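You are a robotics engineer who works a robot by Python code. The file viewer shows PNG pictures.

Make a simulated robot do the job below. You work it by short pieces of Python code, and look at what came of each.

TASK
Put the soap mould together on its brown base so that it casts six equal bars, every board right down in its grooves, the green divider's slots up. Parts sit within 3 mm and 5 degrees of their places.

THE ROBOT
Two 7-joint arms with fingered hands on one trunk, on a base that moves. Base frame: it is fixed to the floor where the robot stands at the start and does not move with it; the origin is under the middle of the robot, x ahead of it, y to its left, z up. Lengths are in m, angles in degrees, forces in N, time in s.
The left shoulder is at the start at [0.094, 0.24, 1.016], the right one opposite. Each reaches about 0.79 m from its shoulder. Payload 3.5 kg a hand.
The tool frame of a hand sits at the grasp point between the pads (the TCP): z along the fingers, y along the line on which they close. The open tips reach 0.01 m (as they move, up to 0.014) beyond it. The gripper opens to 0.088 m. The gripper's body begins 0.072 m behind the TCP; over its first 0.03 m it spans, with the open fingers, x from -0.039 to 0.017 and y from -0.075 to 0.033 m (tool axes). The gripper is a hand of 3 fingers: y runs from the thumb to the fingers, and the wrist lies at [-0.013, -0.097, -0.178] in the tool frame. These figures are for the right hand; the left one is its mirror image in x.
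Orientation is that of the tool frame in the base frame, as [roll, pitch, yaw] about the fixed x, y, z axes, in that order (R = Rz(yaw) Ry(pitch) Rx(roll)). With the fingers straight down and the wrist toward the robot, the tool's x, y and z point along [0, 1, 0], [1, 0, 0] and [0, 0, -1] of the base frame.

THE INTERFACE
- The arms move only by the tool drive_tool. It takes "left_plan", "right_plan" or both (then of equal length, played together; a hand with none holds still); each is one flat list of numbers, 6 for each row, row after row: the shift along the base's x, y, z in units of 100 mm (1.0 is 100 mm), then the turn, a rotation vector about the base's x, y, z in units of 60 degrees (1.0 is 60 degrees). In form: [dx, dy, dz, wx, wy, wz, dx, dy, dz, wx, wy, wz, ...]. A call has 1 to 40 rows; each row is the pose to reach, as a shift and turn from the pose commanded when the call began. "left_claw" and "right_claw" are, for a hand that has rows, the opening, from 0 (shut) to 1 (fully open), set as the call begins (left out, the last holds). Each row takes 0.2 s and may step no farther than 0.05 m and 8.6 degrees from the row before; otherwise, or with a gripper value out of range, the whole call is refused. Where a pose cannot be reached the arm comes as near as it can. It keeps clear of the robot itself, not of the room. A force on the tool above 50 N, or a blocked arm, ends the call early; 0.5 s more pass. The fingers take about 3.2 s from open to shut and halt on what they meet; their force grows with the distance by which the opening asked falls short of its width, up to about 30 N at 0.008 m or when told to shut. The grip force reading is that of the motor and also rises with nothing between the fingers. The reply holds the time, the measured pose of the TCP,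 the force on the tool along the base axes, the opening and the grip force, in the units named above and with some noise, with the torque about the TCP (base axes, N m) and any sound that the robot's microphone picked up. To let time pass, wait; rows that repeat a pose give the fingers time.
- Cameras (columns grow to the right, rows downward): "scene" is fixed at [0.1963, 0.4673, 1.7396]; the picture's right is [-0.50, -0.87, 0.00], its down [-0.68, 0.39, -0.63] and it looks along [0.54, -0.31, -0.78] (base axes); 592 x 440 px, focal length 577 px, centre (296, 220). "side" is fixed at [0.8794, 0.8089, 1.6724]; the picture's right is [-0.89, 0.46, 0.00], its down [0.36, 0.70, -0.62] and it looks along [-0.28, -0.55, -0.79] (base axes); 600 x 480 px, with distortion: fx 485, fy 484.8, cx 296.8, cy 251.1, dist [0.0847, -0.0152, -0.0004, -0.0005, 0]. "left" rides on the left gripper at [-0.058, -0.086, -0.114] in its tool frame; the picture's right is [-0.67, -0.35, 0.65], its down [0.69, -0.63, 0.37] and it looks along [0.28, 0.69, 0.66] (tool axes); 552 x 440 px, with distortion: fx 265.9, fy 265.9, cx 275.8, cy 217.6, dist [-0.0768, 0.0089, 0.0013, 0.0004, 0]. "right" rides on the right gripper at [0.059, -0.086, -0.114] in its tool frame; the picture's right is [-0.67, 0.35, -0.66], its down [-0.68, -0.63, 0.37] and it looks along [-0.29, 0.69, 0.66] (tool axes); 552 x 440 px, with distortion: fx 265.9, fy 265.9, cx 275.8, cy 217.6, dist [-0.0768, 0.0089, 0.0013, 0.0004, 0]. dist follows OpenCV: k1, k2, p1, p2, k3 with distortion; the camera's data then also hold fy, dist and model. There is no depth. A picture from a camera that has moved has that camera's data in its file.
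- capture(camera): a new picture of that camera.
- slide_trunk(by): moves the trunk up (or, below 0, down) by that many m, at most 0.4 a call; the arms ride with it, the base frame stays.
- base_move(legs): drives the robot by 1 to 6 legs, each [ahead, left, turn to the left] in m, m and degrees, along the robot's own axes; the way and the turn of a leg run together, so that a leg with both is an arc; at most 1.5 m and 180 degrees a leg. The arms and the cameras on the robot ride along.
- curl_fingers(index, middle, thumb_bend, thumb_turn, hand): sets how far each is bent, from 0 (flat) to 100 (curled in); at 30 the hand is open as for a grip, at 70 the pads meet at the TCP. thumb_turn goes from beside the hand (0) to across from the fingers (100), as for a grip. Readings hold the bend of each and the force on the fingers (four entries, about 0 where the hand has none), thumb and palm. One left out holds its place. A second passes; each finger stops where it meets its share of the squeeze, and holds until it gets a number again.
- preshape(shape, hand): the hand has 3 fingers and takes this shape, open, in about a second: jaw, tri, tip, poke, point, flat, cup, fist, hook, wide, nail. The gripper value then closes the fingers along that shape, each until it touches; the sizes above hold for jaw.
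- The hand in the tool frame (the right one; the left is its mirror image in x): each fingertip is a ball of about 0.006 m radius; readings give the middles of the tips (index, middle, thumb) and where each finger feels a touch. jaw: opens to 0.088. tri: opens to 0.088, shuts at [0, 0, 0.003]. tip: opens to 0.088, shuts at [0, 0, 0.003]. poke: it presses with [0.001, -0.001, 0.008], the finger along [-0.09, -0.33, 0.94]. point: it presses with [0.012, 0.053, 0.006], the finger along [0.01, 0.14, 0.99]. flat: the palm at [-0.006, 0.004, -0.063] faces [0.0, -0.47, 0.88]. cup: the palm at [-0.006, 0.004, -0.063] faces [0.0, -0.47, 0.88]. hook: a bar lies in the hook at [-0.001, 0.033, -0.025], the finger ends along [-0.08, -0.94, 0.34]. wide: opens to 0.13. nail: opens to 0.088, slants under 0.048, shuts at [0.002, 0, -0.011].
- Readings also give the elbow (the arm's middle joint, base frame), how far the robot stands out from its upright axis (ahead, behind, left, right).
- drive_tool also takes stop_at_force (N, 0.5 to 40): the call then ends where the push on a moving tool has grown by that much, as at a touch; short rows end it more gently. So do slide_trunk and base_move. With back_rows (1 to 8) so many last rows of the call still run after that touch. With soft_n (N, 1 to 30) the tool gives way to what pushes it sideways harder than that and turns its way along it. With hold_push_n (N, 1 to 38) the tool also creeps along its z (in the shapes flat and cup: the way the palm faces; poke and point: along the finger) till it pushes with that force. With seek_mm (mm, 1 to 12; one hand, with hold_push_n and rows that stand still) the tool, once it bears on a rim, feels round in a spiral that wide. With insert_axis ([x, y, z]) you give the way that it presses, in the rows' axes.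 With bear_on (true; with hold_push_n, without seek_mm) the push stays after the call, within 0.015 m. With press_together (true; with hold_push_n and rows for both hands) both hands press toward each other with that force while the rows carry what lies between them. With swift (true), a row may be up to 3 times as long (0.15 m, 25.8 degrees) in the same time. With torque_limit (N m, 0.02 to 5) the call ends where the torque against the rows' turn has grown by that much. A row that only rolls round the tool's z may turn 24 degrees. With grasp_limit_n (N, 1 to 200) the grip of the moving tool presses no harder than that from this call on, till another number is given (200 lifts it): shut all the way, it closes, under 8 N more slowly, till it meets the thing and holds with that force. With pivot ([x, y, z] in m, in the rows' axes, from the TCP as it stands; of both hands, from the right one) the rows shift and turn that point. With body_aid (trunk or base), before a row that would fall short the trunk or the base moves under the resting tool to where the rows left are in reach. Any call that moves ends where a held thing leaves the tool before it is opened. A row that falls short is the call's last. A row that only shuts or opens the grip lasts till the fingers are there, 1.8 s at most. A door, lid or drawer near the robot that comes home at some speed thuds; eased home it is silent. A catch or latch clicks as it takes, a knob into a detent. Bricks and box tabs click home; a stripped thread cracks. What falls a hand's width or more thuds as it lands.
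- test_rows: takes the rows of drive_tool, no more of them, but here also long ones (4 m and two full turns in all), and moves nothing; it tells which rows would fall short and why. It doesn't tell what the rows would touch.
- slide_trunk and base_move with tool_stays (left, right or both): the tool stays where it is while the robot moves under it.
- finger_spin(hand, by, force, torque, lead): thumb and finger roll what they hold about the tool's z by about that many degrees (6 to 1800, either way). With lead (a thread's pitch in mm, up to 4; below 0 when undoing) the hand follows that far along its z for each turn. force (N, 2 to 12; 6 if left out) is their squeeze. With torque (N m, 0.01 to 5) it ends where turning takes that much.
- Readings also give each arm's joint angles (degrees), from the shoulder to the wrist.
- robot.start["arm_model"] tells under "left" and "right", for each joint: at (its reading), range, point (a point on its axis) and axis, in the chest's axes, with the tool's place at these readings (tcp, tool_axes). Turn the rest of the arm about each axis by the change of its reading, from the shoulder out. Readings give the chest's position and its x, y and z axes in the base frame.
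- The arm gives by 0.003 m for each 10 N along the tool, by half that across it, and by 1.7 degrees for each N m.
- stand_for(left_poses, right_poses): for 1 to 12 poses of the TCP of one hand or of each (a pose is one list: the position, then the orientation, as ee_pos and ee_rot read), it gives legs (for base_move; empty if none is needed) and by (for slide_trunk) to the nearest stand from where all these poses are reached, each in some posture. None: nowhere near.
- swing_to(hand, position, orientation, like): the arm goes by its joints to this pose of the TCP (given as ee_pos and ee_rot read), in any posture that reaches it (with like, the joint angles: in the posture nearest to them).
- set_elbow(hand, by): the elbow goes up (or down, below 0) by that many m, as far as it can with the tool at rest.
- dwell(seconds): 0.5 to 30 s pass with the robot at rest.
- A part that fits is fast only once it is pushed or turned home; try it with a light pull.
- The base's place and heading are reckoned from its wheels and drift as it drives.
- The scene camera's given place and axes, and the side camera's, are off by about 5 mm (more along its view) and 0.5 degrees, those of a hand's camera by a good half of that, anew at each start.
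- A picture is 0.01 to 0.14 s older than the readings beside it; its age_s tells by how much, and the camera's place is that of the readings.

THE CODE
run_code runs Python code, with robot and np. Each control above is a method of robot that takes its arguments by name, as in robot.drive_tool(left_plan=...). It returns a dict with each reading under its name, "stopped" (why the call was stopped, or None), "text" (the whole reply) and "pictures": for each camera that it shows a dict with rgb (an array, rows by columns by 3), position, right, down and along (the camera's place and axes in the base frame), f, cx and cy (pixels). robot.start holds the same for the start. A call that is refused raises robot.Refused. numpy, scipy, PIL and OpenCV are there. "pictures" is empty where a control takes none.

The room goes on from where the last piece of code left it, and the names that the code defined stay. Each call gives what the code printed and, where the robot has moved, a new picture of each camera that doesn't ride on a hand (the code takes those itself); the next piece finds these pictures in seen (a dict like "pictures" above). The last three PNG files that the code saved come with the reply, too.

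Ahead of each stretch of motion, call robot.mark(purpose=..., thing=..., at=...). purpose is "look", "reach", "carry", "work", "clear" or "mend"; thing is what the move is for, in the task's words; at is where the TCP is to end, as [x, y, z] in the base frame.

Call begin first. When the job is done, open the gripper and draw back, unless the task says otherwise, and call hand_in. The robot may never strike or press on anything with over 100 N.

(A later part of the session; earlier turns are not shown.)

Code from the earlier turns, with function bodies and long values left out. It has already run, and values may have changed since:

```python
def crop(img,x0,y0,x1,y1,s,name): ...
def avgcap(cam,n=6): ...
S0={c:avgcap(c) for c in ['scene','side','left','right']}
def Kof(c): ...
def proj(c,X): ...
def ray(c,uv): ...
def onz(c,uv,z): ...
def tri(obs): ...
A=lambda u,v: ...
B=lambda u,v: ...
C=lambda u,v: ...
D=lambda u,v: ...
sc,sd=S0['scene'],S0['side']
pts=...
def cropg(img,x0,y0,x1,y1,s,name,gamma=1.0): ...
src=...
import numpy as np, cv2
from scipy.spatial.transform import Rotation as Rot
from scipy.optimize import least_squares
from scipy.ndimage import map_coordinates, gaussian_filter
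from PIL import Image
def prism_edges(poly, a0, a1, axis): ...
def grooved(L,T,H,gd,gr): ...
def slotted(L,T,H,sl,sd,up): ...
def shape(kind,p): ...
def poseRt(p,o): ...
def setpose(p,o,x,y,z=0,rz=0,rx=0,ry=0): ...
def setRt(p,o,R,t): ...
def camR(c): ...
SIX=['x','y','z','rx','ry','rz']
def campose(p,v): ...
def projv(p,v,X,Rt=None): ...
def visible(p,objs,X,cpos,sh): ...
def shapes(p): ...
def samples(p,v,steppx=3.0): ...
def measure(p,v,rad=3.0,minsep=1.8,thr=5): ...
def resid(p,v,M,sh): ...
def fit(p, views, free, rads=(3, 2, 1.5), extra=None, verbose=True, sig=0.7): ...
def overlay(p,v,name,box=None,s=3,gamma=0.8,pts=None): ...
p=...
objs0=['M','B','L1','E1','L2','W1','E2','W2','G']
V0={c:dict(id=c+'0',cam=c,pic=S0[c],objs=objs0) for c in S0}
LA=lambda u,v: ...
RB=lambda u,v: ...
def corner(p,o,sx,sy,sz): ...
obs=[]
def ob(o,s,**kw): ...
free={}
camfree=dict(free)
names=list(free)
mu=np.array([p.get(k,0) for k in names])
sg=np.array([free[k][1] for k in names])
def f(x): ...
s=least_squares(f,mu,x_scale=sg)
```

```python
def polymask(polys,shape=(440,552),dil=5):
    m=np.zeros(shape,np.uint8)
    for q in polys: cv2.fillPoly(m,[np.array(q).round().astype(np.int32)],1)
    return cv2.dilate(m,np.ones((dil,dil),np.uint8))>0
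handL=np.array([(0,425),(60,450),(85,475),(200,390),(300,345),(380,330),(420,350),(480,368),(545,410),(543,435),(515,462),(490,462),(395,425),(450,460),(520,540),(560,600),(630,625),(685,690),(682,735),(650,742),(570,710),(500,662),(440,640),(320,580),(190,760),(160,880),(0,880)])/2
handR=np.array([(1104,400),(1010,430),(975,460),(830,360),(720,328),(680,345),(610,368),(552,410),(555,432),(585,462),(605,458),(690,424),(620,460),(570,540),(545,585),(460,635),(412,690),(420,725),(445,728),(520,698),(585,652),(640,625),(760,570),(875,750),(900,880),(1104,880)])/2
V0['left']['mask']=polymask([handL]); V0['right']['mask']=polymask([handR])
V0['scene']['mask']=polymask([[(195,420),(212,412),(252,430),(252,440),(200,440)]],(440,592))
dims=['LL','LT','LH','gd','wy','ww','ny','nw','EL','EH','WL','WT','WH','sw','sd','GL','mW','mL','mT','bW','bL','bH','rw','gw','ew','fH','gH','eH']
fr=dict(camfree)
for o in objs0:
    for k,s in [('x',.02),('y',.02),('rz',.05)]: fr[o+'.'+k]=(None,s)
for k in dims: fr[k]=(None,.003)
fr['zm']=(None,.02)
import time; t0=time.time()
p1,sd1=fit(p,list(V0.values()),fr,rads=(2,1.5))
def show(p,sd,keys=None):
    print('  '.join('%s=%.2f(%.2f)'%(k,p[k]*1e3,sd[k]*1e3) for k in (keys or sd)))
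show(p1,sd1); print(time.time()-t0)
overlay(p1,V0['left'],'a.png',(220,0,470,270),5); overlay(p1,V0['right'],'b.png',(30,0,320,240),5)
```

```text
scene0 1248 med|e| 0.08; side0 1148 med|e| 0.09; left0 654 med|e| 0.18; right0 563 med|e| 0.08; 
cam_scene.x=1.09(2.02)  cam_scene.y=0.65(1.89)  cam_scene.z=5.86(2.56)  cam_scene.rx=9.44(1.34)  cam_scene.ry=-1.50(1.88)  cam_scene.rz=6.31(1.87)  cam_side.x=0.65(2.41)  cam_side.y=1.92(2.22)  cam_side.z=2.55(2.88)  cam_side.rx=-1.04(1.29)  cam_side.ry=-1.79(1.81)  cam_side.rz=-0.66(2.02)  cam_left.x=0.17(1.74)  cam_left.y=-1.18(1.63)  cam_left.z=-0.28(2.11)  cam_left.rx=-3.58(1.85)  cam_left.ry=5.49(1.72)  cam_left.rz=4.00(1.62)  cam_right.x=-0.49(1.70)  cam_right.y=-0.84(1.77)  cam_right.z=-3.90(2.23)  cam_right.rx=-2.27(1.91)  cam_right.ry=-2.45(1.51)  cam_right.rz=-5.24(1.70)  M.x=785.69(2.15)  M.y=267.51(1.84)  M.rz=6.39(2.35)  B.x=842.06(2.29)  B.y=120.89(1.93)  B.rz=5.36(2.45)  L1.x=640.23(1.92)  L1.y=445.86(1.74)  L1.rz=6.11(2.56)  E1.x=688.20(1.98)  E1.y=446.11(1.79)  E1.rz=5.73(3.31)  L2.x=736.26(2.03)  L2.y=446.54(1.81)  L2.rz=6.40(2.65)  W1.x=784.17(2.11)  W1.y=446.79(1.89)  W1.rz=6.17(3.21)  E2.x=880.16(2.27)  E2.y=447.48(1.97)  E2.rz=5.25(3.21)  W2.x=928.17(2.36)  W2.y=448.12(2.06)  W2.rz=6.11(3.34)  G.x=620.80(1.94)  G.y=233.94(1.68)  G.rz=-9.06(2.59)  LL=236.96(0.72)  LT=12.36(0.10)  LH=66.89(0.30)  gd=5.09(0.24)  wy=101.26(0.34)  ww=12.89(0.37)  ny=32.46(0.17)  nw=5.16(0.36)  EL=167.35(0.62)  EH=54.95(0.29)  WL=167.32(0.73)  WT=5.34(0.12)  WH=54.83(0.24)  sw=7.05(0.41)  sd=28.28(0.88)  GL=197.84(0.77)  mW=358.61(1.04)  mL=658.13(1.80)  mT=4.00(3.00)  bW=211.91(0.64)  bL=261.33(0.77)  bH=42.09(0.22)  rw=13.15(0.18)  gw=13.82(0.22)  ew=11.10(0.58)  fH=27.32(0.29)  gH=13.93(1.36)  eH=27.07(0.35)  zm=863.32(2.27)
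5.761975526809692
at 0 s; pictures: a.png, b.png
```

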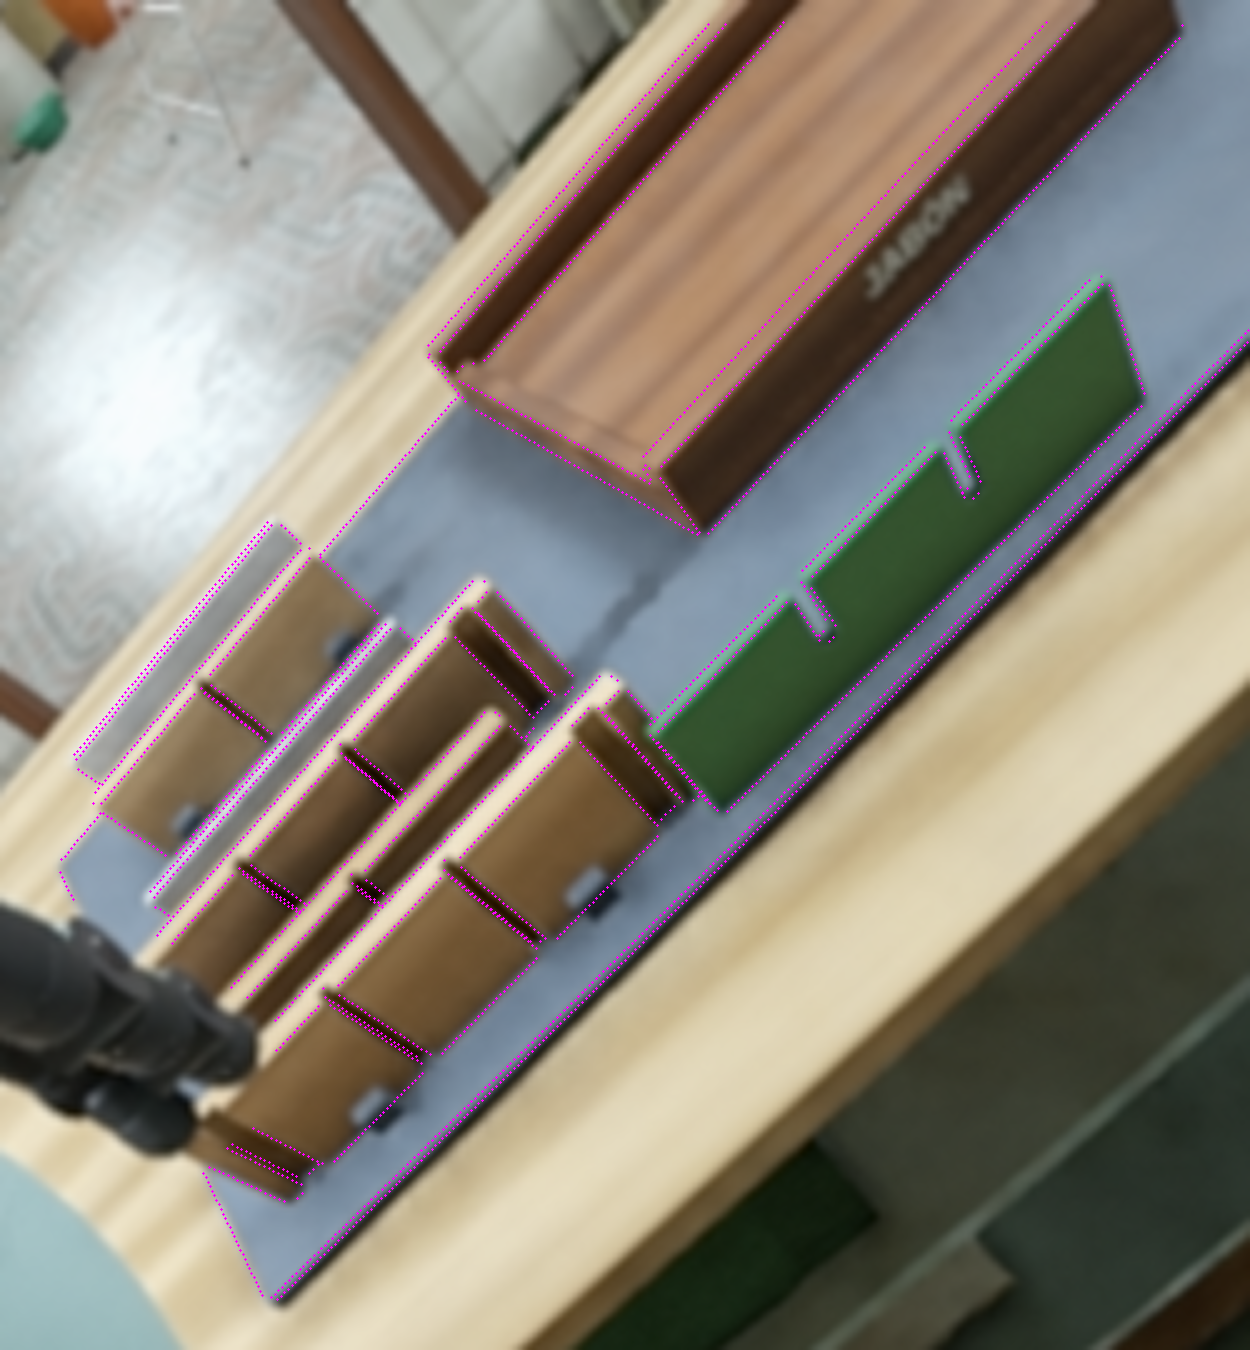

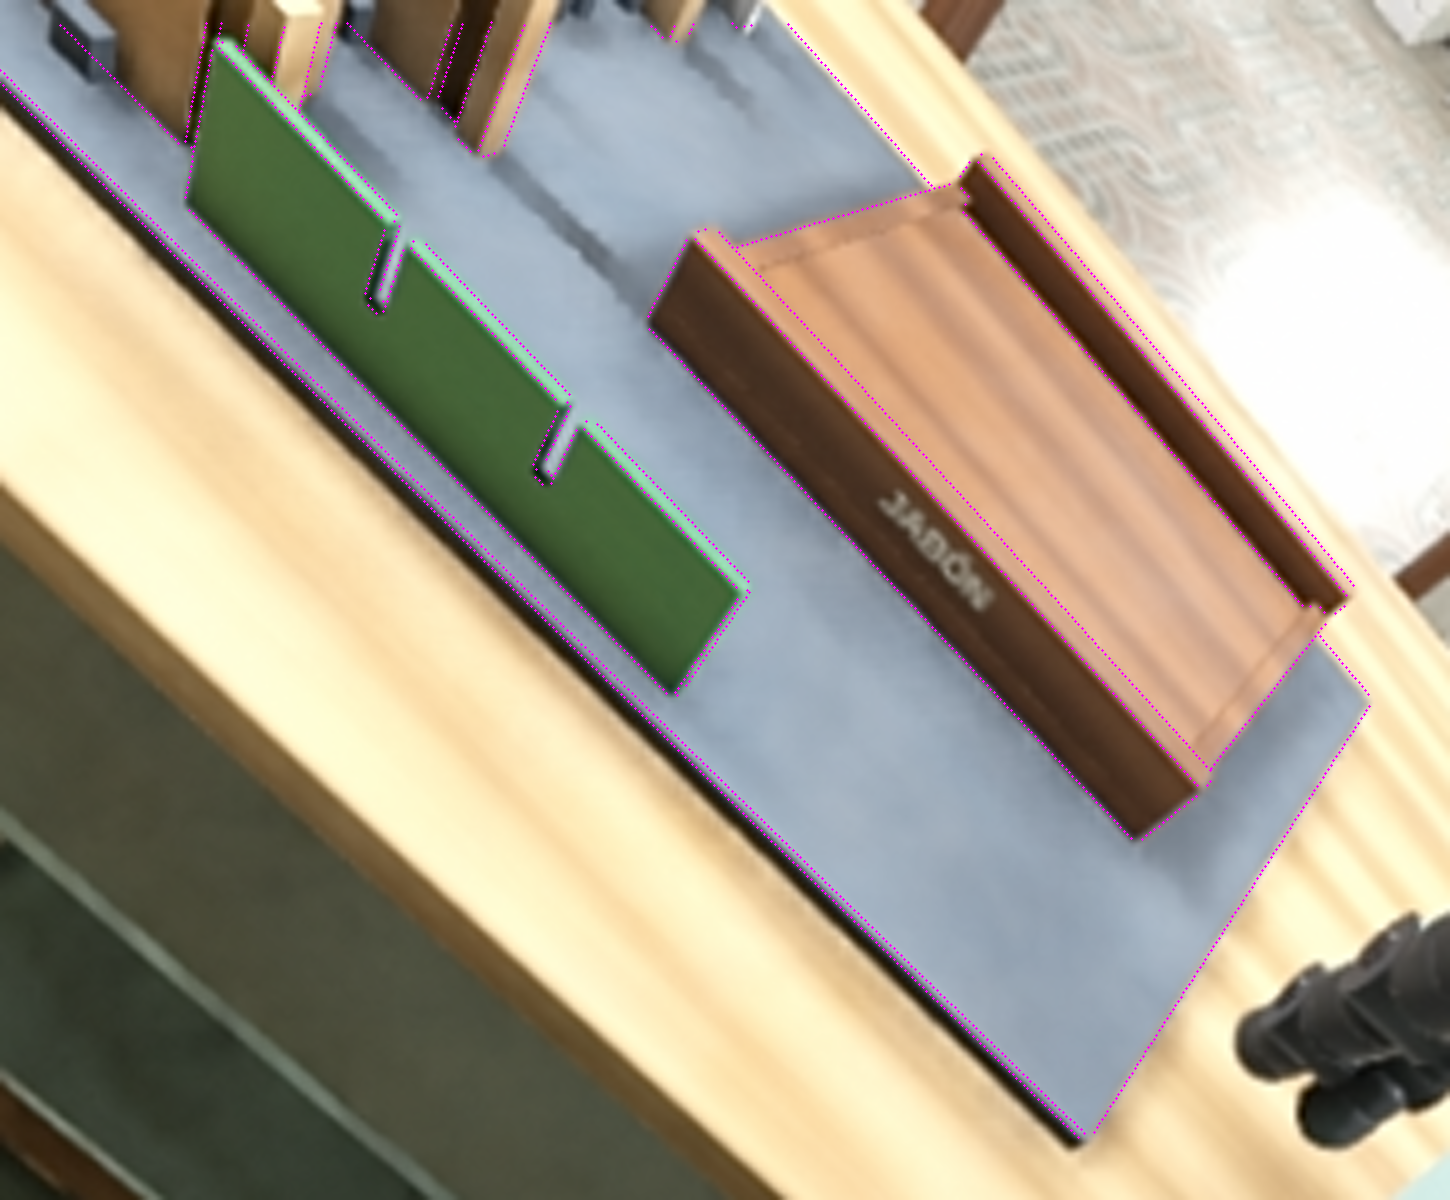

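```python
p=p1
def vray(p,v,uv):
    R,t=campose(p,v); K,d=Kof(v['pic']); q=cv2.undistortPointsIter(np.array([[uv]],float),K,d,None,None,(3,50,1e-9))[0,0]
    w=R.T@np.array([q[0],q[1],1]); return t,w/np.linalg.norm(w)
def vz(p,v,uv,z):
    t,w=vray(p,v,uv); return t+w*(z-t[2])/w[2]
print('table edge',vz(p,V0['side'],(262,155),0.857),vz(p,V0['side'],(492,478),0.857))
for z in (0.1,0.2,0.3): print('base front',z,vz(p,V0['side'],(336,250),z),vz(p,V0['side'],(385,315),z))
for z in (0.7,0.8,0.85): print('column top',z,vz(p,V0['side'],(356,135),z),vz(p,V0['side'],(410,185),z))
def eul(psi): # psi: heading of tool y
    return [180,0,90+psi]
zt=0.915
poses=[[0.736,0.4465,zt]+eul(0),[0.928,0.121,0.93]+eul(0),[0.64,0.446,zt]+eul(180),[0.756,0.12,0.93]+eul(0),[0.928,0.448,0.905]+eul(0),[0.842,0.02,0.93]+eul(-90),[0.842,0.222,0.93]+eul(90),[0.621,0.234,0.905]+eul(0),[0.842,0.02,1.02]+eul(-90),[0.842,0.222,1.02]+eul(90),[0.64,0.446,1.02]+eul(180)]
print(robot.stand_for(left_poses=poses))
for q in poses: print(q,robot.stand_for(left_poses=[q]).get('text'))
```

```text
table edge [ 0.5249 -0.0655  0.857 ] [0.5256 0.7726 0.857 ]
base front 0.1 [ 0.1713 -0.2105  0.1   ] [0.1649 0.1381 0.1   ]
base front 0.2 [ 0.2164 -0.1455  0.2   ] [0.2104 0.1809 0.2   ]
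base front 0.3 [ 0.2615 -0.0805  0.3   ] [0.2559 0.2236 0.3   ]
column top 0.7 [ 0.1595 -0.1838  0.7   ] [0.1399 0.0737 0.7   ]
column top 0.8 [ 0.2337 -0.0814  0.8   ] [0.2162 0.1496 0.8   ]
column top 0.85 [ 0.2708 -0.0301  0.85  ] [0.2543 0.1876 0.85  ]
{'stopped': None, 'text': 'legs: [[0.3, 0.225, 0.0], [0.0, 0.0, -90.0]]\nby: 0.3', 'legs': [[0.3, 0.225, 0.0], [0.0, 0.0, -90.0]], 'by': 0.3, 'pictures': {}}
[0.736, 0.4465, 0.915, 180, 0, 90] legs: [[0.15, 0.0, 0.0]]
by: 0.0
[0.928, 0.121, 0.93, 180, 0, 90] legs: [[0.225, 0.0, 0.0], [0.0, 0.0, -15.0]]
by: 0.0
[0.64, 0.446, 0.915, 180, 0, 270] legs: [[0.225, 0.0, 0.0]]
by: 0.0
[0.756, 0.12, 0.93, 180, 0, 90] legs: [[0.15, 0.0, 0.0]]
by: 0.0
[0.928, 0.448, 0.905, 180, 0, 90] legs: [[0.225, 0.15, 0.0], [0.0, 0.0, -15.0]]
by: 0.0
[0.842, 0.02, 0.93, 180, 0, 0] legs: [[0.225, -0.075, 0.0], [0.0, 0.0, -15.0]]
by: -0.1
[0.842, 0.222, 0.93, 180, 0, 180] legs: [[0.225, 0.0, 0.0], [0.0, 0.0, -15.0]]
by: 0.0
[0.621, 0.234, 0.905, 180, 0, 90] legs: []
by: 0.0
[0.842, 0.02, 1.02, 180, 0, 0] legs: [[0.15, 0.0, 0.0], [0.0, 0.0, -60.0]]
by: 0.1
[0.842, 0.222, 1.02, 180, 0, 180] legs: [[0.225, -0.075, 0.0], [0.0, 0.0, -15.0]]
by: 0.0
[0.64, 0.446, 1.02, 180, 0, 270] legs: [[0.225, 0.075, 0.0]]
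by: 0.0
at 0 s; pictures: scene, side
```

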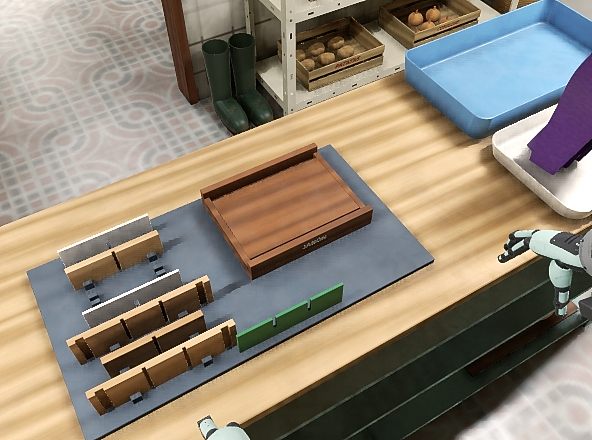

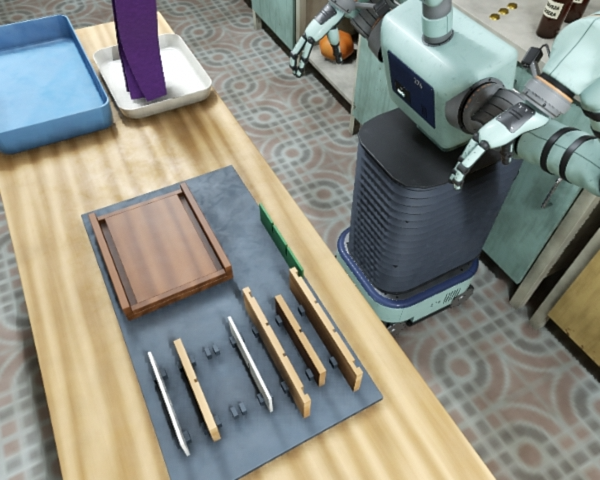

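```python
AM=robot.start['arm_model']
def rodr(a,t):
    K=np.array([[0,-a[2],a[1]],[a[2],0,-a[0]],[-a[1],a[0],0]]); return np.eye(3)+np.sin(t)*K+(1-np.cos(t))*K@K
ARM={}
for h in AM:
    m=AM[h]; ax=np.array(m['axis']); ax/=np.linalg.norm(ax,axis=1)[:,None]
    U,_,Vt=np.linalg.svd(np.array(m['tool_axes']).T)
    ARM[h]=dict(at=np.array(m['at']),rng=np.array(m['range']),pt=np.array(m['point']),ax=ax,tcp=np.array(m['tcp']),R=U@Vt)
def fk(h,q,ch):
    m=ARM[h]; R=ch[0].copy(); t=ch[1].copy(); pts=[];axs=[]
    for i in range(7):
        pts.append(R@m['pt'][i]+t); axs.append(R@m['ax'][i])
        Ri=rodr(m['ax'][i],np.radians(q[i]-m['at'][i])); t=t+R@(m['pt'][i]-Ri@m['pt'][i]); R=R@Ri
    return R@m['R'],R@m['tcp']+t,np.array(pts),np.array(axs)
def chest(r): return np.array(r['chest axes']).T,np.array(r['chest position'])
ch0=chest(robot.start)
R_,t_,pts_,axs_=fk('left',ARM['left']['at'],ch0); print(t_,R_,pts_,axs_,sep='\n')
def ik(h,Rg,tg,q0,ch,it=100,marg=3):
    q=np.array(q0,float); lo,hi=ARM[h]['rng'].T; lo=lo+marg; hi=hi-marg
    for i in range(it):
        R,t,pts,axs=fk(h,q,ch); e=np.r_[tg-t,0.2*Rot.from_matrix(Rg@R.T).as_rotvec()]
        if np.linalg.norm(e)<2e-4: return q,True
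        J=np.r_[np.cross(axs,t-pts).T,0.2*axs.T]
        for rep in range(2):
            dq=J.T@np.linalg.solve(J@J.T+1e-4*np.eye(6),e)
            blk=((q<=lo)&(dq<0))|((q>=hi)&(dq>0))
            if not blk.any(): break
            J=J*(~blk)
        dq=np.degrees(dq); dq*=min(1,15/np.abs(dq).max()); q=np.clip(q+dq,lo,hi)
    return q,False
def Rtool(psi,tilt=0,lean=0): return Rot.from_euler('xyz',[180,0,90+psi],degrees=True).as_matrix()@Rot.from_euler('y',tilt,degrees=True).as_matrix()@Rot.from_euler('x',lean,degrees=True).as_matrix()
def chat(dx,dy,th,dz=0):
    Rz=Rot.from_euler('z',th,degrees=True).as_matrix(); return Rz@ch0[0],Rz@ch0[1]+np.array([dx,dy,dz])
rng=np.random.default_rng(0)
def sols(h,Rg,tg,ch,n=30):
    out=[];lo,hi=ARM[h]['rng'].T
    for i in range(n):
        q,ok=ik(h,Rg,np.array(tg),rng.uniform(lo,hi),ch,60)
        if ok: out.append(q)
    return out
ch=chat(0.26,0,0)
for q in poses:
    so=sols('left',Rtool(q[5]-90),q[:3],ch,20); print(q,len(so))
    for s_ in so[:4]: print('    ',s_.round(0),fk('left',s_,ch)[2][3])
```

```text
[0.3579 0.431  1.1459]
[[ 0.0008  1.      0.0028]
 [ 1.     -0.0008  0.0006]
 [ 0.0007  0.0028 -1.    ]]
[[0.098  0.1735 1.0132]
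 [0.0926 0.2406 1.0157]
 [0.0941 0.3294 1.0318]
 [0.1126 0.5322 1.0935]
 [0.1628 0.5217 1.1746]
 [0.2605 0.4436 1.3234]
 [0.2937 0.4436 1.2796]]
[[-0.0891 -0.9554 -0.2818]
 [ 0.8249  0.0877 -0.5583]
 [-0.0162 -0.9838 -0.1783]
 [ 0.8519  0.0799 -0.5175]
 [-0.5026  0.4021 -0.7653]
 [-0.9756 -0.1886 -0.1119]
 [-0.604  -0.0001  0.7969]]
[0.736, 0.4465, 0.915, 180, 0, 90] 12
     [ 167.   40.  139.  117.  -82.  -45. -101.] [0.5378 0.2829 1.2959]
     [156.  29. 131. 118. -68. -64. -95.] [0.587  0.2334 1.2628]
     [  13.   77.   32.  116. -138.  103.  169.] [0.4    0.5349 0.9528]
     [  13.   76.   32.  116. -139.  104.  168.] [0.4017 0.534  0.9494]
[0.928, 0.121, 0.93, 180, 0, 90] 7
     [  97.   49.  -54.   87. -155.  103. -157.] [0.6616 0.3526 1.0308]
     [  85.   37.  -30.   86.   81. -121.   85.] [0.6664 0.3174 0.9606]
     [ 131.   54. -108.   87.  102.  -64.   84.] [0.6346 0.3343 1.1689]
     [  89.   42.  -40.   87.   85. -114.   87.] [0.6654 0.336  0.9887]
[0.64, 0.446, 0.915, 180, 0, 270] 8
     [ 100.    4.   82.  103.   -4.  149. -160.] [0.6764 0.1761 0.9803]
     [ 153.   98. -144.  102. -114.  143.  -37.] [0.464  0.4977 1.1552]
     [  97.    4.   79.  103.   -9.  156. -169.] [0.675  0.1831 0.966 ]
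     [ 124.  102. -108.  103. -128.  158.  -45.] [0.4619 0.5099 1.1249]
[0.756, 0.12, 0.93, 180, 0, 90] 5
     [ 167.   54. -141.  128. -112.   47.  -91.] [0.5331 0.3159 1.2896]
     [ 157.   62. -128.  129.   94.  -61.  115.] [0.554  0.3555 1.2556]
     [  94.   62.  -52.  129.  107. -122.  125.] [0.6278 0.4114 1.0454]
     [ 167.   54. -141.  128. -112.   47.  -91.] [0.5331 0.316  1.2895]
[0.928, 0.448, 0.905, 180, 0, 90] 8
     [-63. 139.  69.  60. 129. -52.  17.] [0.5455 0.447  1.113 ]
     [ 70.  36.  30.  72. 153. 124. 118.] [0.6292 0.3624 0.9034]
     [-55. 141.  55.  60. -66.  47. 168.] [0.5484 0.4373 1.1283]
     [  65.   64.  -10.   72. -151.   97.  156.] [0.5705 0.4642 0.9617]
[0.842, 0.02, 0.93, 180, 0, 0] 11
     [  83.    7.    5.   77.  122. -161.   28.] [0.6584 0.1881 0.9103]
     [148. -14. 144.  78.  60. 116.  27.] [0.5829 0.033  1.1484]
     [141. -20. 129.  78.  62. 130.  21.] [0.5847 0.0189 1.1117]
     [ 125.   49. -100.   79.  161.  -63.  -35.] [0.6521 0.3176 1.1438]
[0.842, 0.222, 0.93, 180, 0, 180] 10
     [ 116.   54.  -86.   87.  156. -161. -146.] [0.65   0.3494 1.1156]
     [ 151.   39. -144.   86.  150.  -97.  164.] [0.6074 0.2507 1.2402]
     [ 119.   54.  -89.   87. -160.  155. -104.] [0.6482 0.3475 1.1236]
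     [ 151.   39. -144.   86.  150.  -97.  164.] [0.6076 0.2512 1.24  ]
[0.621, 0.234, 0.905, 180, 0, 90] 0
[0.842, 0.02, 1.02, 180, 0, 0] 10
     [124.  49. -82.  71. -69.  83. 113.] [0.6514 0.314  1.1482]
     [147. -14. 127.  70.  52. 139.  23.] [0.5821 0.0363 1.1556]
     [  99.   30.  -25.   70.  132. -125.   13.] [0.6841 0.2661 1.021 ]
     [  96.   23.  -13.   70. -158.  140.   94.] [0.6845 0.2376 1.0002]
[0.842, 0.222, 1.02, 180, 0, 180] 11
     [104. -15.  46.  79.  12. 161. 151.] [0.6369 0.0729 0.991 ]
     [ 133.   54.  -97.   80. -157.  161. -117.] [0.6277 0.3293 1.185 ]
     [ 105.  -15.   47.   79.  -27. -159.  112.] [0.6359 0.071  0.9923]
     [ 157.  -12.  141.   79.   -2.   89. -135.] [0.5568 0.0345 1.1902]
[0.64, 0.446, 1.02, 180, 0, 270] 4
     [   2.  139.    7.   88. -110.  160.  -66.] [0.4509 0.4355 1.2252]
     [   2.  139.    7.   88. -109.  160.  -66.] [0.451  0.4348 1.2259]
     [   2.  141.    4.   88. -104.  155.  -64.] [0.4518 0.4269 1.2325]
     [  2. 144.   1.  88. -99. 151. -62.] [0.4531 0.4174 1.2397]
at 0 s; pictures: none, as the robot has not moved
```

```python
def Rof(e): return Rot.from_euler('xyz',e,degrees=True).as_matrix()
cur={h:(Rof(robot.start[h+'_ee_rot']),np.array(robot.start[h+'_ee_pos'])) for h in ['left','right']}
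def rows_from(poses,start):
    R0,t0=start; out=[]
    for R,t in poses: out+=list((np.array(t)-t0)/0.1)+list(np.degrees(Rot.from_matrix(R@R0.T).as_rotvec())/60)
    return [float(x) for x in out]
def virt(ps,stand):
    dx,dy,th,dz=stand; Rz=Rot.from_euler('z',-th,degrees=True).as_matrix()
    return [(Rz@Rtool(*q[3:]),Rz@(np.array(q[:3])-[dx,dy,dz])) for q in ps]
def tst(ps,stand,h='left'):
    try: r=robot.test_rows(**{h+'_plan':rows_from(virt(ps,stand),cur[h])})
    except robot.Refused as e: return 'REF '+str(e)
    return r['text']
zh=1.0
seqA=[(0.64,0.446,1.05,-90),(0.64,0.446,zh,-180),(0.64,0.446,0.915,-180),(0.64,0.446,zh,-180),(0.7,0.28,zh,-90),(0.756,0.12,zh,0),(0.756,0.12,0.93,0),(0.756,0.12,zh,0),(0.736,0.446,zh,0),(0.736,0.446,.915,0),(0.736,0.446,zh,0),(0.928,0.12,zh,0),(0.928,0.12,0.93,0)]
seqB=[(q[0],q[1],q[2],-q[3]) for q in seqA]
t0=time.time()
for st in [(0.26,0,0,0),(0.26,-0.08,0,0),(0.22,0,0,0.15)]:
    print(st); print(' A',tst(seqA,st)); print(' B',tst(seqB,st))
print(time.time()-t0)
def vtri(p,obs):
    A=np.zeros((3,3));b=np.zeros(3)
    for v,uv in obs:
        t,w=vray(p,v,uv); M=np.eye(3)-np.outer(w,w); A+=M; b+=M@t
    X=np.linalg.solve(A,b); return X,[np.round(projv(p,v,X)[0]-uv,1) for v,uv in obs]
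print('purple',vz(p,V0['side'],(165,97),0.87),vz(p,V0['side'],(130,98),0.87),vz(p,V0['scene'],(553,176),0.87),vz(p,V0['scene'],(529,158),0.87))
print(vtri(p,[(V0['side'],(166,94)),(V0['scene'],(553,176))]))
```

```text
(0.26, 0, 0, 0)
 A left hand would fall short: row 1, 2, 3, 4, 5 (row 1: joint 5 at its end (1 is at the shoulder); short by 0.053 m and 50.0 degrees; another posture of the arm reaches the last pose; with body_aid the robot looks for a place from which the rows are in reach)
left fingertips at the last pose, as now bent (base frame): [[0.716, 0.115, 0.931], [0.717, 0.129, 0.93], [0.617, 0.12, 0.931]]
 B left hand would fall short: row 1, 2, 3, 4, 5, 6, 7, 12, 13 (row 1: joint 1, 6 at its end (1 is at the shoulder); short by 0.025 m and 25.0 degrees; another posture of the arm reaches the last pose; with body_aid the robot looks for a place from which the rows are in reach)
left fingertips at the last pose, as now bent (base frame): [[0.716, 0.115, 0.931], [0.717, 0.129, 0.93], [0.617, 0.12, 0.931]]
(0.26, -0.08, 0, 0)
 A left hand would fall short: row 1, 2, 3, 4, 5, 6 (row 1: joint 5 at its end (1 is at the shoulder); short by 0.079 m and 53.0 degrees; another posture of the arm reaches the last pose; with body_aid the robot looks for a place from which the rows are in reach)
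left fingertips at the last pose, as now bent (base frame): [[0.716, 0.195, 0.931], [0.717, 0.209, 0.93], [0.617, 0.2, 0.931]]
 B left hand would fall short: row 1, 2, 3, 4, 5, 12, 13 (row 1: joint 1, 6 at its end (1 is at the shoulder); short by 0.01 m and 8.0 degrees; another posture of the arm reaches the last pose; with body_aid the robot looks for a place from which the rows are in reach)
left fingertips at the last pose, as now bent (base frame): [[0.716, 0.195, 0.931], [0.717, 0.209, 0.93], [0.617, 0.2, 0.931]]
(0.22, 0, 0, 0.15)
 A left hand would fall short: row 1, 2, 3, 4, 5 (row 1: joint 5 at its end (1 is at the shoulder); short by 0.036 m and 13.0 degrees; another posture of the arm reaches the last pose; with body_aid the robot looks for a place from which the rows are in reach)
left fingertips at the last pose, as now bent (base frame): [[0.756, 0.115, 0.781], [0.757, 0.129, 0.78], [0.657, 0.12, 0.781]]
 B left hand would fall short: row 2, 3, 4, 5, 6, 7, 8, 12, 13 (row 2: joint 5 at its end (1 is at the shoulder); short by 0.015 m and 86.0 degrees; another posture of the arm reaches the last pose; with body_aid the robot looks for a place from which the rows are in reach)
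left fingertips at the last pose, as now bent (base frame): [[0.756, 0.115, 0.781], [0.757, 0.129, 0.78], [0.657, 0.12, 0.781]]
10.917734622955322
purple [ 0.6665 -0.3849  0.87  ] [ 0.7518 -0.4215  0.87  ] [ 0.6448 -0.4008  0.87  ] [ 0.7083 -0.3961  0.87  ]
(array([ 0.6548, -0.4198,  0.853 ]), [array([0.4, 0.5]), array([ 0.3, -0.7])])
at 0 s; pictures: scene, side
```

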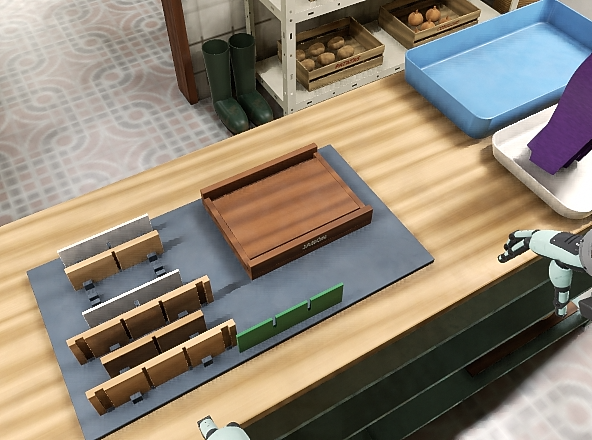

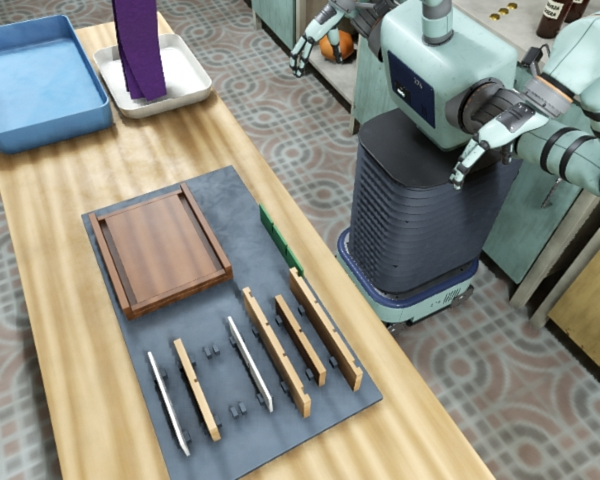

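```python
import os; print(os.cpu_count())
def bfk(h,Q):
    m=ARM[h]; N=len(Q); R=np.tile(np.eye(3),(N,1,1)); t=np.zeros((N,3)); pts=np.zeros((N,7,3)); axs=np.zeros((N,7,3))
    for i in range(7):
        a=m['ax'][i]; pts[:,i]=R@m['pt'][i]+t; axs[:,i]=R@a
        K=np.array([[0,-a[2],a[1]],[a[2],0,-a[0]],[-a[1],a[0],0]]); th=np.radians(Q[:,i]-m['at'][i])[:,None,None]
        R=R@(np.eye(3)+np.sin(th)*K+(1-np.cos(th))*(K@K)); t=pts[:,i]-R@m['pt'][i]
    return R@m['R'],R@m['tcp']+t,pts,axs
def bstep(h,Q,Rg,tg,dz,null=1.0):
    # all in chest frame
    lo,hi=ARM[h]['rng'].T; sg=1 if h=='left' else -1
    R,t,pts,axs=bfk(h,Q); D=Rg@R.transpose(0,2,1)
    w=np.stack([D[:,2,1]-D[:,1,2],D[:,0,2]-D[:,2,0],D[:,1,0]-D[:,0,1]],1)/2; s=np.linalg.norm(w,axis=1)+1e-12; c=(np.trace(D,axis1=1,axis2=2)-1)/2
    e=np.c_[tg-t,0.2*w*(np.arctan2(s,c)/s)[:,None]]
    Jt=np.concatenate([np.cross(axs,t[:,None]-pts),0.2*axs],2); J=Jt.transpose(0,2,1)
    el=pts[:,3]; up=ch0[0][2]; ez=el@up+ch0[1][2]+dz
    Je=np.cross(axs,el[:,None]-pts); Je[:,3:]=0
    m=np.c_[Q-lo,hi-Q,(ez-1.0)*400,(sg*el[:,1]-0.15)*400]
    mm=m.min(1); wt=np.exp(-(m-mm[:,None])/6); wt/=wt.sum(1)[:,None]
    g=wt[:,:7]-wt[:,7:14]+wt[:,14:15]*(Je@up)*400/57.3+wt[:,15:16]*sg*Je[:,:,1]*400/57.3
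    g=np.radians(g*8)*null
    y=np.linalg.solve(J@Jt+1e-4*np.eye(6),(e-(J@g[...,None])[...,0])[...,None])
    dq=np.degrees((Jt@y)[...,0]+g); dq*=np.minimum(1,15/(np.abs(dq).max(1)+1e-9))[:,None]
    return Q+dq,np.linalg.norm(e,axis=1),mm
def jobpath(a,b,psi0,psi1,tilt,zc=1.01):
    a=np.array(a);b=np.array(b); n=int(max(abs(psi1-psi0)/12,8))
    P_=[(a,psi0),(np.r_[a[:2],(a[2]+zc)/2],psi0)]+[(np.r_[a[:2]+s*(b-a)[:2],zc],psi0+s*(psi1-psi0)) for s in np.linspace(0,1,n)]+[(np.r_[b[:2],(b[2]+zc)/2],psi1),(b,psi1)]
    return [(Rtool(ps,tilt),t) for t,ps in P_]
def evalpath(h,path,stands,K=8,keep=False):
    lo,hi=ARM[h]['rng'].T; CH=[chat(*s) for s in stands]; Rc=np.repeat(np.array([c[0] for c in CH]),K,0); tc=np.repeat(np.array([c[1] for c in CH]),K,0); dz=np.repeat([s[3] for s in stands],K)
    N=len(Rc); Q=np.tile([125,60,-90,90,0,0,0.],(N,1)); k=np.arange(N)%K
    Q[:,5]=np.where(k%2,90,-90); Q[:,4]=np.where((k//2)%2,110,-110); Q[:,6]=np.where((k//4)%2,90,-90)
    idx=np.arange(N); best=np.full(N,99.); hist=[]
    for i,(R,t) in enumerate(path):
        Rg=Rc.transpose(0,2,1)@R; tg=np.einsum('nij,ni->nj',Rc,t-tc)
        for it in range(45 if i==0 else 6):
            Q,e,m=bstep(h,Q,Rg,tg,dz,0 if (i==0 and it<15) else 1)
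            if i==0: Q[:,4:]=(Q[:,4:]+180)%360-180
        best=np.minimum(best,np.where(e<0.003,m,-99)); hist.append(Q.copy())
        if not keep:
            ok=best>-8; Q,Rc,tc,dz,idx,best=Q[ok],Rc[ok],tc[ok],dz[ok],idx[ok],best[ok]
            if not len(Q): break
    if keep: return best,np.array(hist)
    out=np.full((len(stands),2),-99.)
    for j,b,q in zip(idx,best,Q): out[j//K,int(q[5]>0)]=max(out[j//K,int(q[5]>0)],b)
    return out
stands=[(dx,dy,th,dz) for dx,th in [(0.2,0),(0.26,0),(0.23,-20),(0.23,20)] for dy in (-0.07,0,0.07,0.14,0.21,0.28,0.35,0.42,0.5) for dz in (0,0.12)]
PK=dict(L1=(0.640,0.446,0.916),L2=(0.736,0.4465,0.916),E1=(0.688,0.446,0.905),E2=(0.880,0.4475,0.905),G=(0.621,0.234,0.905),W1=(0.784,0.447,0.905),W2=(0.928,0.448,0.905))
PL=dict(near=(0.756,0.12,0.93),far=(0.928,0.121,0.93),endR=(0.842,0.02,0.93),endL=(0.842,0.222,0.93),mid=(0.842,0.121,0.93),wR=(0.842,0.088,0.93),wL=(0.842,0.153,0.93))
jobs=[('L1','near',180,0),('L1','near',-180,0),('L2','near',0,180),('L2','near',0,-180),('L2','far',0,0),('E2','endR',0,-90),('E1','endR',180,90),('E1','endL',0,90),('E1','endL',180,270),('G','mid',0,0),('W2','wL',0,-90),('W2','wL',0,90)]
RES={}
t0=time.time()
for j in jobs:
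    for h in ['left','right']:
        RES[j+(h,0)]=evalpath(h,jobpath(PK[j[0]],PL[j[1]],j[2],j[3],0),stands)
print(time.time()-t0)
for h in ['left','right']:
    print(h,jobs)
    for i,s in enumerate(stands):
        row=[RES[j+(h,0)][i] for j in jobs]
        if sum(r.max()>0 for r in row)>=4: print('%-24s'%(s,),' '.join('%3s/%-3s'%tuple('%d'%x if x>-8 else '.' for x in r) for r in row))
```

```text
2
3.861654758453369
left [('L1', 'near', 180, 0), ('L1', 'near', -180, 0), ('L2', 'near', 0, 180), ('L2', 'near', 0, -180), ('L2', 'far', 0, 0), ('E2', 'endR', 0, -90), ('E1', 'endR', 180, 90), ('E1', 'endL', 0, 90), ('E1', 'endL', 180, 270), ('G', 'mid', 0, 0), ('W2', 'wL', 0, -90), ('W2', 'wL', 0, 90)]
(0.2, -0.07, 0, 0)         ./.     ./.     ./.     ./1    34/.    17/19    ./.    11/.     ./.    -2/-1    ./.     ./.  
(0.2, -0.07, 0, 0.12)      ./18    ./.     ./.     ./.    35/.    33/19    ./9     2/.     ./15   -3/-2   13/13    0/.  
(0.2, 0, 0, 0)             ./-2    ./.     ./.     ./.    36/.    19/2     ./.     8/.    -3/-3   -5/-5   14/13    1/.  
(0.2, 0, 0, 0.12)          ./21    ./.     ./4     ./.    35/4    35/2     ./.     3/6     ./21   -6/-6   30/13   -1/.  
(0.2, 0.07, 0, 0)          ./6     ./.     ./.     ./.    27/3     9/.     ./.     0/3    -1/5    -4/-4   17/0    -7/.  
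(0.2, 0.07, 0, 0.12)       ./25    ./.     ./18    ./.    26/20   24/.     ./.     4/15   -5/26   -5/-5   33/0    -3/-4 
(0.2, 0.14, 0, 0)          ./13    ./.     ./.     ./.     1/0     ./.     ./.     ./-7    0/11    1/1    19/.     ./.  
(0.2, 0.14, 0, 0.12)       ./28    ./.     ./.     ./.    15/13    ./.     ./.    -2/5     ./30    0/0    36/.     ./.  
(0.2, 0.21, 0, 0)          ./18    ./.     ./.     ./.     ./.     ./.     ./.     ./.     0/17    5/5     5/.     ./.  
(0.2, 0.21, 0, 0.12)       ./16    ./.     ./.     ./.     ./.     ./.     ./.     ./.    -6/35    9/10   21/.     ./.  
(0.26, -0.07, 0, 0)        ./.     ./.     ./.     ./1    23/.    18/8     ./.    -1/.     ./2     ./.     8/17    1/.  
(0.26, -0.07, 0, 0.12)     ./6     ./.     ./.     ./.    24/.    33/8     ./17    ./.     ./17    ./.    23/17    ./.  
(0.26, 0, 0, 0)            ./.     ./.     ./.     ./.    24/.    22/.     ./.     0/.    -4/-3    ./.    13/0     0/.  
(0.26, 0, 0, 0.12)         ./10    ./.     ./5     ./.    22/6    37/.     ./-1    ./5     ./21    ./.    28/0     ./.  
(0.26, 0.07, 0, 0)         ./0     ./.     ./4     ./.    16/4    27/.     ./.     0/4    -2/5     ./.    18/.     ./-5 
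(0.26, 0.07, 0, 0.12)      ./16    ./.     ./8     ./.    13/13   40/.     ./.    -2/3     ./27    ./.    33/.    -5/9  
(0.26, 0.14, 0, 0)         ./12    ./.     ./5     ./.     9/8    12/.     ./.     ./0    -2/13    ./.    23/.     ./.  
(0.26, 0.14, 0, 0.12)      ./24    ./.     ./5     ./.     7/8    21/.     ./.    -4/0     ./33    ./.    37/.     ./-3 
(0.26, 0.21, 0, 0)         ./18    ./.     ./.     ./.    -2/-3    ./.     ./.     ./.    -6/21    1/1    27/.     ./.  
(0.26, 0.21, 0, 0.12)      ./15    ./.     ./.     ./.     4/3     ./.     ./.     ./-5    ./38   -3/1    40/.     ./.  
(0.23, -0.07, -20, 0)      ./2     ./.     ./.     ./-2   -3/.     3/22    ./.     ./.     ./3     ./.    -6/25    ./.  
(0.23, -0.07, -20, 0.12)   ./-1    ./.     ./.    -6/1     0/.    11/22    ./-3    ./.     ./18    ./.     1/25    ./.  
(0.23, 0, -20, 0)          ./4     ./.     ./.     ./-4   -4/.    16/0     ./.     ./.    -6/8     ./.     1/3     ./.  
(0.23, 0.07, -20, 0)       ./6     ./.     ./-7    ./.    -2/-7   21/.     ./.     ./.     ./6     ./.    14/.     ./.  
(0.23, 0.07, -20, 0.12)    ./0     ./.     ./-3    ./-7   -1/-1   25/.     ./8     ./.     ./21    ./.    29/.     ./0  
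(0.23, 0.14, -20, 0)       ./0     ./.     ./.     ./.     3/3    27/.     ./.     ./-6    ./.     ./.    19/.     ./-1 
(0.23, 0.14, -20, 0.12)    ./10    ./.     ./-1    ./.     4/4    30/.     ./6     ./-5    ./27    ./.    29/.     ./15 
(0.23, 0.21, -20, 0.12)    ./17    ./.     ./-3    ./.    -2/-1   28/.     ./.     ./.     ./28    ./.    36/.     ./24 
(0.23, 0.28, -20, 0)       ./18    ./.     ./-2    ./.    -2/-2   26/.     ./.     ./.     ./18    0/0    28/.     ./.  
(0.23, 0.28, -20, 0.12)    ./18    ./.     ./-4    ./.    -4/-4   27/.     ./.     ./.     ./28    ./0    38/.     ./4  
(0.23, 0.35, -20, 0)       ./18    ./.     ./.     ./.     0/0     ./.     ./.     ./.     ./30   10/13   31/.     ./.  
(0.23, 0.35, -20, 0.12)    ./20    ./.     ./.     ./.    -2/-1    ./.     ./.     ./.     ./31   -7/13   40/.     ./.  
(0.23, -0.07, 20, 0.12)    ./22    ./.     ./.     ./.     9/.     ./.     ./.     4/-6    ./.     6/6     ./.     ./.  
right [('L1', 'near', 180, 0), ('L1', 'near', -180, 0), ('L2', 'near', 0, 180), ('L2', 'near', 0, -180), ('L2', 'far', 0, 0), ('E2', 'endR', 0, -90), ('E1', 'endR', 180, 90), ('E1', 'endL', 0, 90), ('E1', 'endL', 180, 270), ('G', 'mid', 0, 0), ('W2', 'wL', 0, -90), ('W2', 'wL', 0, 90)]
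(0.2, 0.35, 0, 0.12)       ./.     ./0     ./.     ./15   21/15   -2/-2    ./.    21/.     ./.    -1/-1    ./.     ./.  
(0.2, 0.42, 0, 0)          ./.     ./15    ./.     ./-2   39/-3   21/22    ./.    11/.     ./.    -5/-4   -2/-2   -2/.  
(0.2, 0.42, 0, 0.12)       ./.     ./19    ./.     ./23   37/11   18/25    ./.    25/.     ./14   -6/-6    7/10   11/.  
(0.2, 0.5, 0, 0)           ./.     ./1     ./.     ./.    28/.    31/28    ./.     5/.     ./8    -5/-5   16/16    9/.  
(0.2, 0.5, 0, 0.12)        ./.     ./19    ./.     ./18   27/-5   29/33    ./.    14/.     ./27   -5/-4   11/32   22/.  
(0.26, 0.35, 0, 0)         ./.     ./6     ./.     ./16   20/16    7/9    -4/-2   14/.     ./-6    ./.    -5/-5   -5/.  
(0.26, 0.35, 0, 0.12)     -3/.     ./7     ./.     ./12   20/12    4/11    ./2    15/.     ./2     ./.     1/1     1/.  
(0.26, 0.42, 0, 0)         ./.     ./13    ./.     ./11   27/6    12/27    6/27    8/.     ./13    ./.     5/25    2/.  
(0.26, 0.42, 0, 0.12)     -5/.     ./6     ./.     ./23   24/23    9/30    0/32   14/.     ./30    ./.     2/26   17/.  
(0.26, 0.5, 0, 0)          ./.     ./2     ./.     ./4    16/-6   22/25    ./.     0/.     ./17    ./.     8/28   -5/.  
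(0.26, 0.5, 0, 0.12)       ./.     ./7     ./.     ./15   15/8    19/28    0/25    5/.     ./32    ./.     4/31   11/.  
(0.23, 0.21, 20, 0)        ./.     ./4     ./.     ./17   24/22   -5/14    ./-1   18/.     ./.    -3/-4    ./.     ./.  
(0.23, 0.21, 20, 0.12)     2/.     ./2     ./.     ./17   23/17   -7/18   -1/8    13/.     ./8     ./-4   -5/8     9/.  
(0.23, 0.28, 20, 0)        ./.     ./2     ./.     ./15   29/20   -5/16    ./37   14/.     ./12    ./.    -5/20    5/.  
(0.23, 0.28, 20, 0.12)     0/.     ./0     ./.     ./28   20/26   -5/25   -3/40   10/.     ./30    ./.    -6/32   18/.  
(0.23, 0.35, 20, 0)        ./.     ./4     ./.     ./6    23/10   -5/7     ./38    4/.     ./16    ./.    -5/18   -2/.  
(0.23, 0.35, 20, 0.12)    -1/.     ./-1    ./.     ./22   16/18   -1/19    ./38    4/.     ./30    ./.     ./30    7/.  
(0.23, 0.42, 20, 0)        ./.     ./-2    ./.     ./.    12/0     0/-3   -7/28   -3/.     ./14    ./.    -6/16    ./.  
(0.23, 0.42, 20, 0.12)    -4/.     ./-1    ./.     ./11   10/10    7/15    ./38    0/.     ./29    ./.     ./24   -4/.  
(0.23, 0.5, 20, 0)         ./.     ./.     ./.     ./.     2/.    21/-5    ./.     ./.     ./7     ./.     ./4     ./.  
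(0.23, 0.5, 20, 0.12)     -3/.     ./-1    ./.     ./1     1/0    25/16    ./21    ./.     ./23    ./.    -2/18    ./.
at 0 s; pictures: none, as the robot has not moved
```

```python
vl=V0['left']
print('table corner',vz(p,vl,(225,356),0.857))
for uv in [(150,410),(120,410),(220,390),(195,415),(150,328),(120,383),(160,290)]:
    print(uv,[vz(p,vl,uv,z)[:2].round(2) for z in (0,0.4,0.8)])
cropg(S0['left']['rgbf'],60,260,330,440,4,'a.png',0.8)
cropg(S0['side']['rgbf'],300,0,600,480,3,'b.png',0.8)
stands=[(dx,dy,th,dz) for dx,th in [(0.2,0),(0.25,0),(0.2,10),(0.235,10),(0.18,20),(0.22,20),(0.2,30)] for dy in (0.2,0.25,0.3,0.35,0.4,0.45) for dz in (0,)]
groups={'near':[('L1','near',-180,0),('L2','near',0,-180),('L1','near',0,-180),('L2','near',-180,0)],'far':[('L2','far',0,0),('L1','far',0,0)],
'endR':[('E2','endR',0,-90),('E1','endR',180,90)],'endL':[('E1','endL',180,270),('E2','endL',0,90),('E1','endL',0,90)],'G':[('G','mid',0,0),('G','mid',-180,0),('G','mid',180,180)],'W':[('W2','wL',0,-90),('W2','wL',0,90)]}
R2={}
for g,js in groups.items():
    for j in js:
        for tl in (-15,0,15):
            R2[j+(tl,)]=evalpath('right',jobpath(PK[j[0]],PL[j[1]],j[2],j[3],tl),stands)
for i,s in enumerate(stands):
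    out=[];mn=99
    for g,js in groups.items():
        c=[(R2[j+(tl,)][i][1]-(3 if tl else 0),j,tl) for j in js for tl in (-15,0,15)]; b=max(c); mn=min(mn,b[0])
        out.append('%s %s %d>%d t%d:%d'%(g,b[1][0],b[1][2],b[1][3],b[2],b[0]))
    if mn>5: print(s,' | '.join(out))
```

```text
table corner [0.5104 0.8034 0.857 ]
(150, 410) [array([1.07, 2.72]), array([0.82, 1.98]), array([0.57, 1.23])]
(120, 410) [array([1.28, 3.28]), array([0.96, 2.36]), array([0.64, 1.43])]
(220, 390) [array([0.84, 1.84]), array([0.66, 1.37]), array([0.48, 0.91])]
(195, 415) [array([0.81, 2.14]), array([0.64, 1.58]), array([0.47, 1.02])]
(150, 328) [array([1.77, 2.64]), array([1.3 , 1.92]), array([0.82, 1.2 ])]
(120, 383) [array([1.54, 3.29]), array([1.14, 2.36]), array([0.74, 1.44])]
(160, 290) [array([2.06, 2.42]), array([1.49, 1.77]), array([0.93, 1.12])]
(0.25, 0.4, 0, 0) near L1 -180>0 t0:14 | far L2 0>0 t0:8 | endR E1 180>90 t-15:34 | endL E1 180>270 t0:7 | G G -180>0 t0:17 | W W2 0>-90 t15:25
(0.235, 0.35, 10, 0) near L1 0>-180 t0:14 | far L2 0>0 t0:14 | endR E1 180>90 t-15:41 | endL E1 180>270 t0:11 | G G -180>0 t0:15 | W W2 0>-90 t0:25
(0.235, 0.4, 10, 0) near L1 -180>0 t0:10 | far L2 0>0 t0:7 | endR E1 180>90 t-15:40 | endL E1 180>270 t0:15 | G G -180>0 t0:12 | W W2 0>-90 t0:25
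(0.18, 0.35, 20, 0) near L1 -180>0 t0:14 | far L2 0>0 t0:6 | endR E1 180>90 t-15:35 | endL E1 180>270 t0:8 | G G -180>0 t0:11 | W W2 0>-90 t0:22
(0.22, 0.3, 20, 0) near L1 0>-180 t0:13 | far L2 0>0 t0:17 | endR E1 180>90 t0:37 | endL E1 180>270 t0:12 | G G -180>0 t0:13 | W W2 0>-90 t0:20
(0.22, 0.35, 20, 0) near L1 -180>0 t0:6 | far L2 0>0 t0:10 | endR E1 180>90 t0:39 | endL E1 180>270 t0:15 | G G -180>0 t0:7 | W W2 0>-90 t0:19
(0.2, 0.25, 30, 0) near L1 0>-180 t0:10 | far L2 0>0 t15:19 | endR E1 180>90 t0:30 | endL E1 180>270 t0:10 | G G -180>0 t0:9 | W W2 0>-90 t0:16
at 0 s; pictures: a.png, b.png
```

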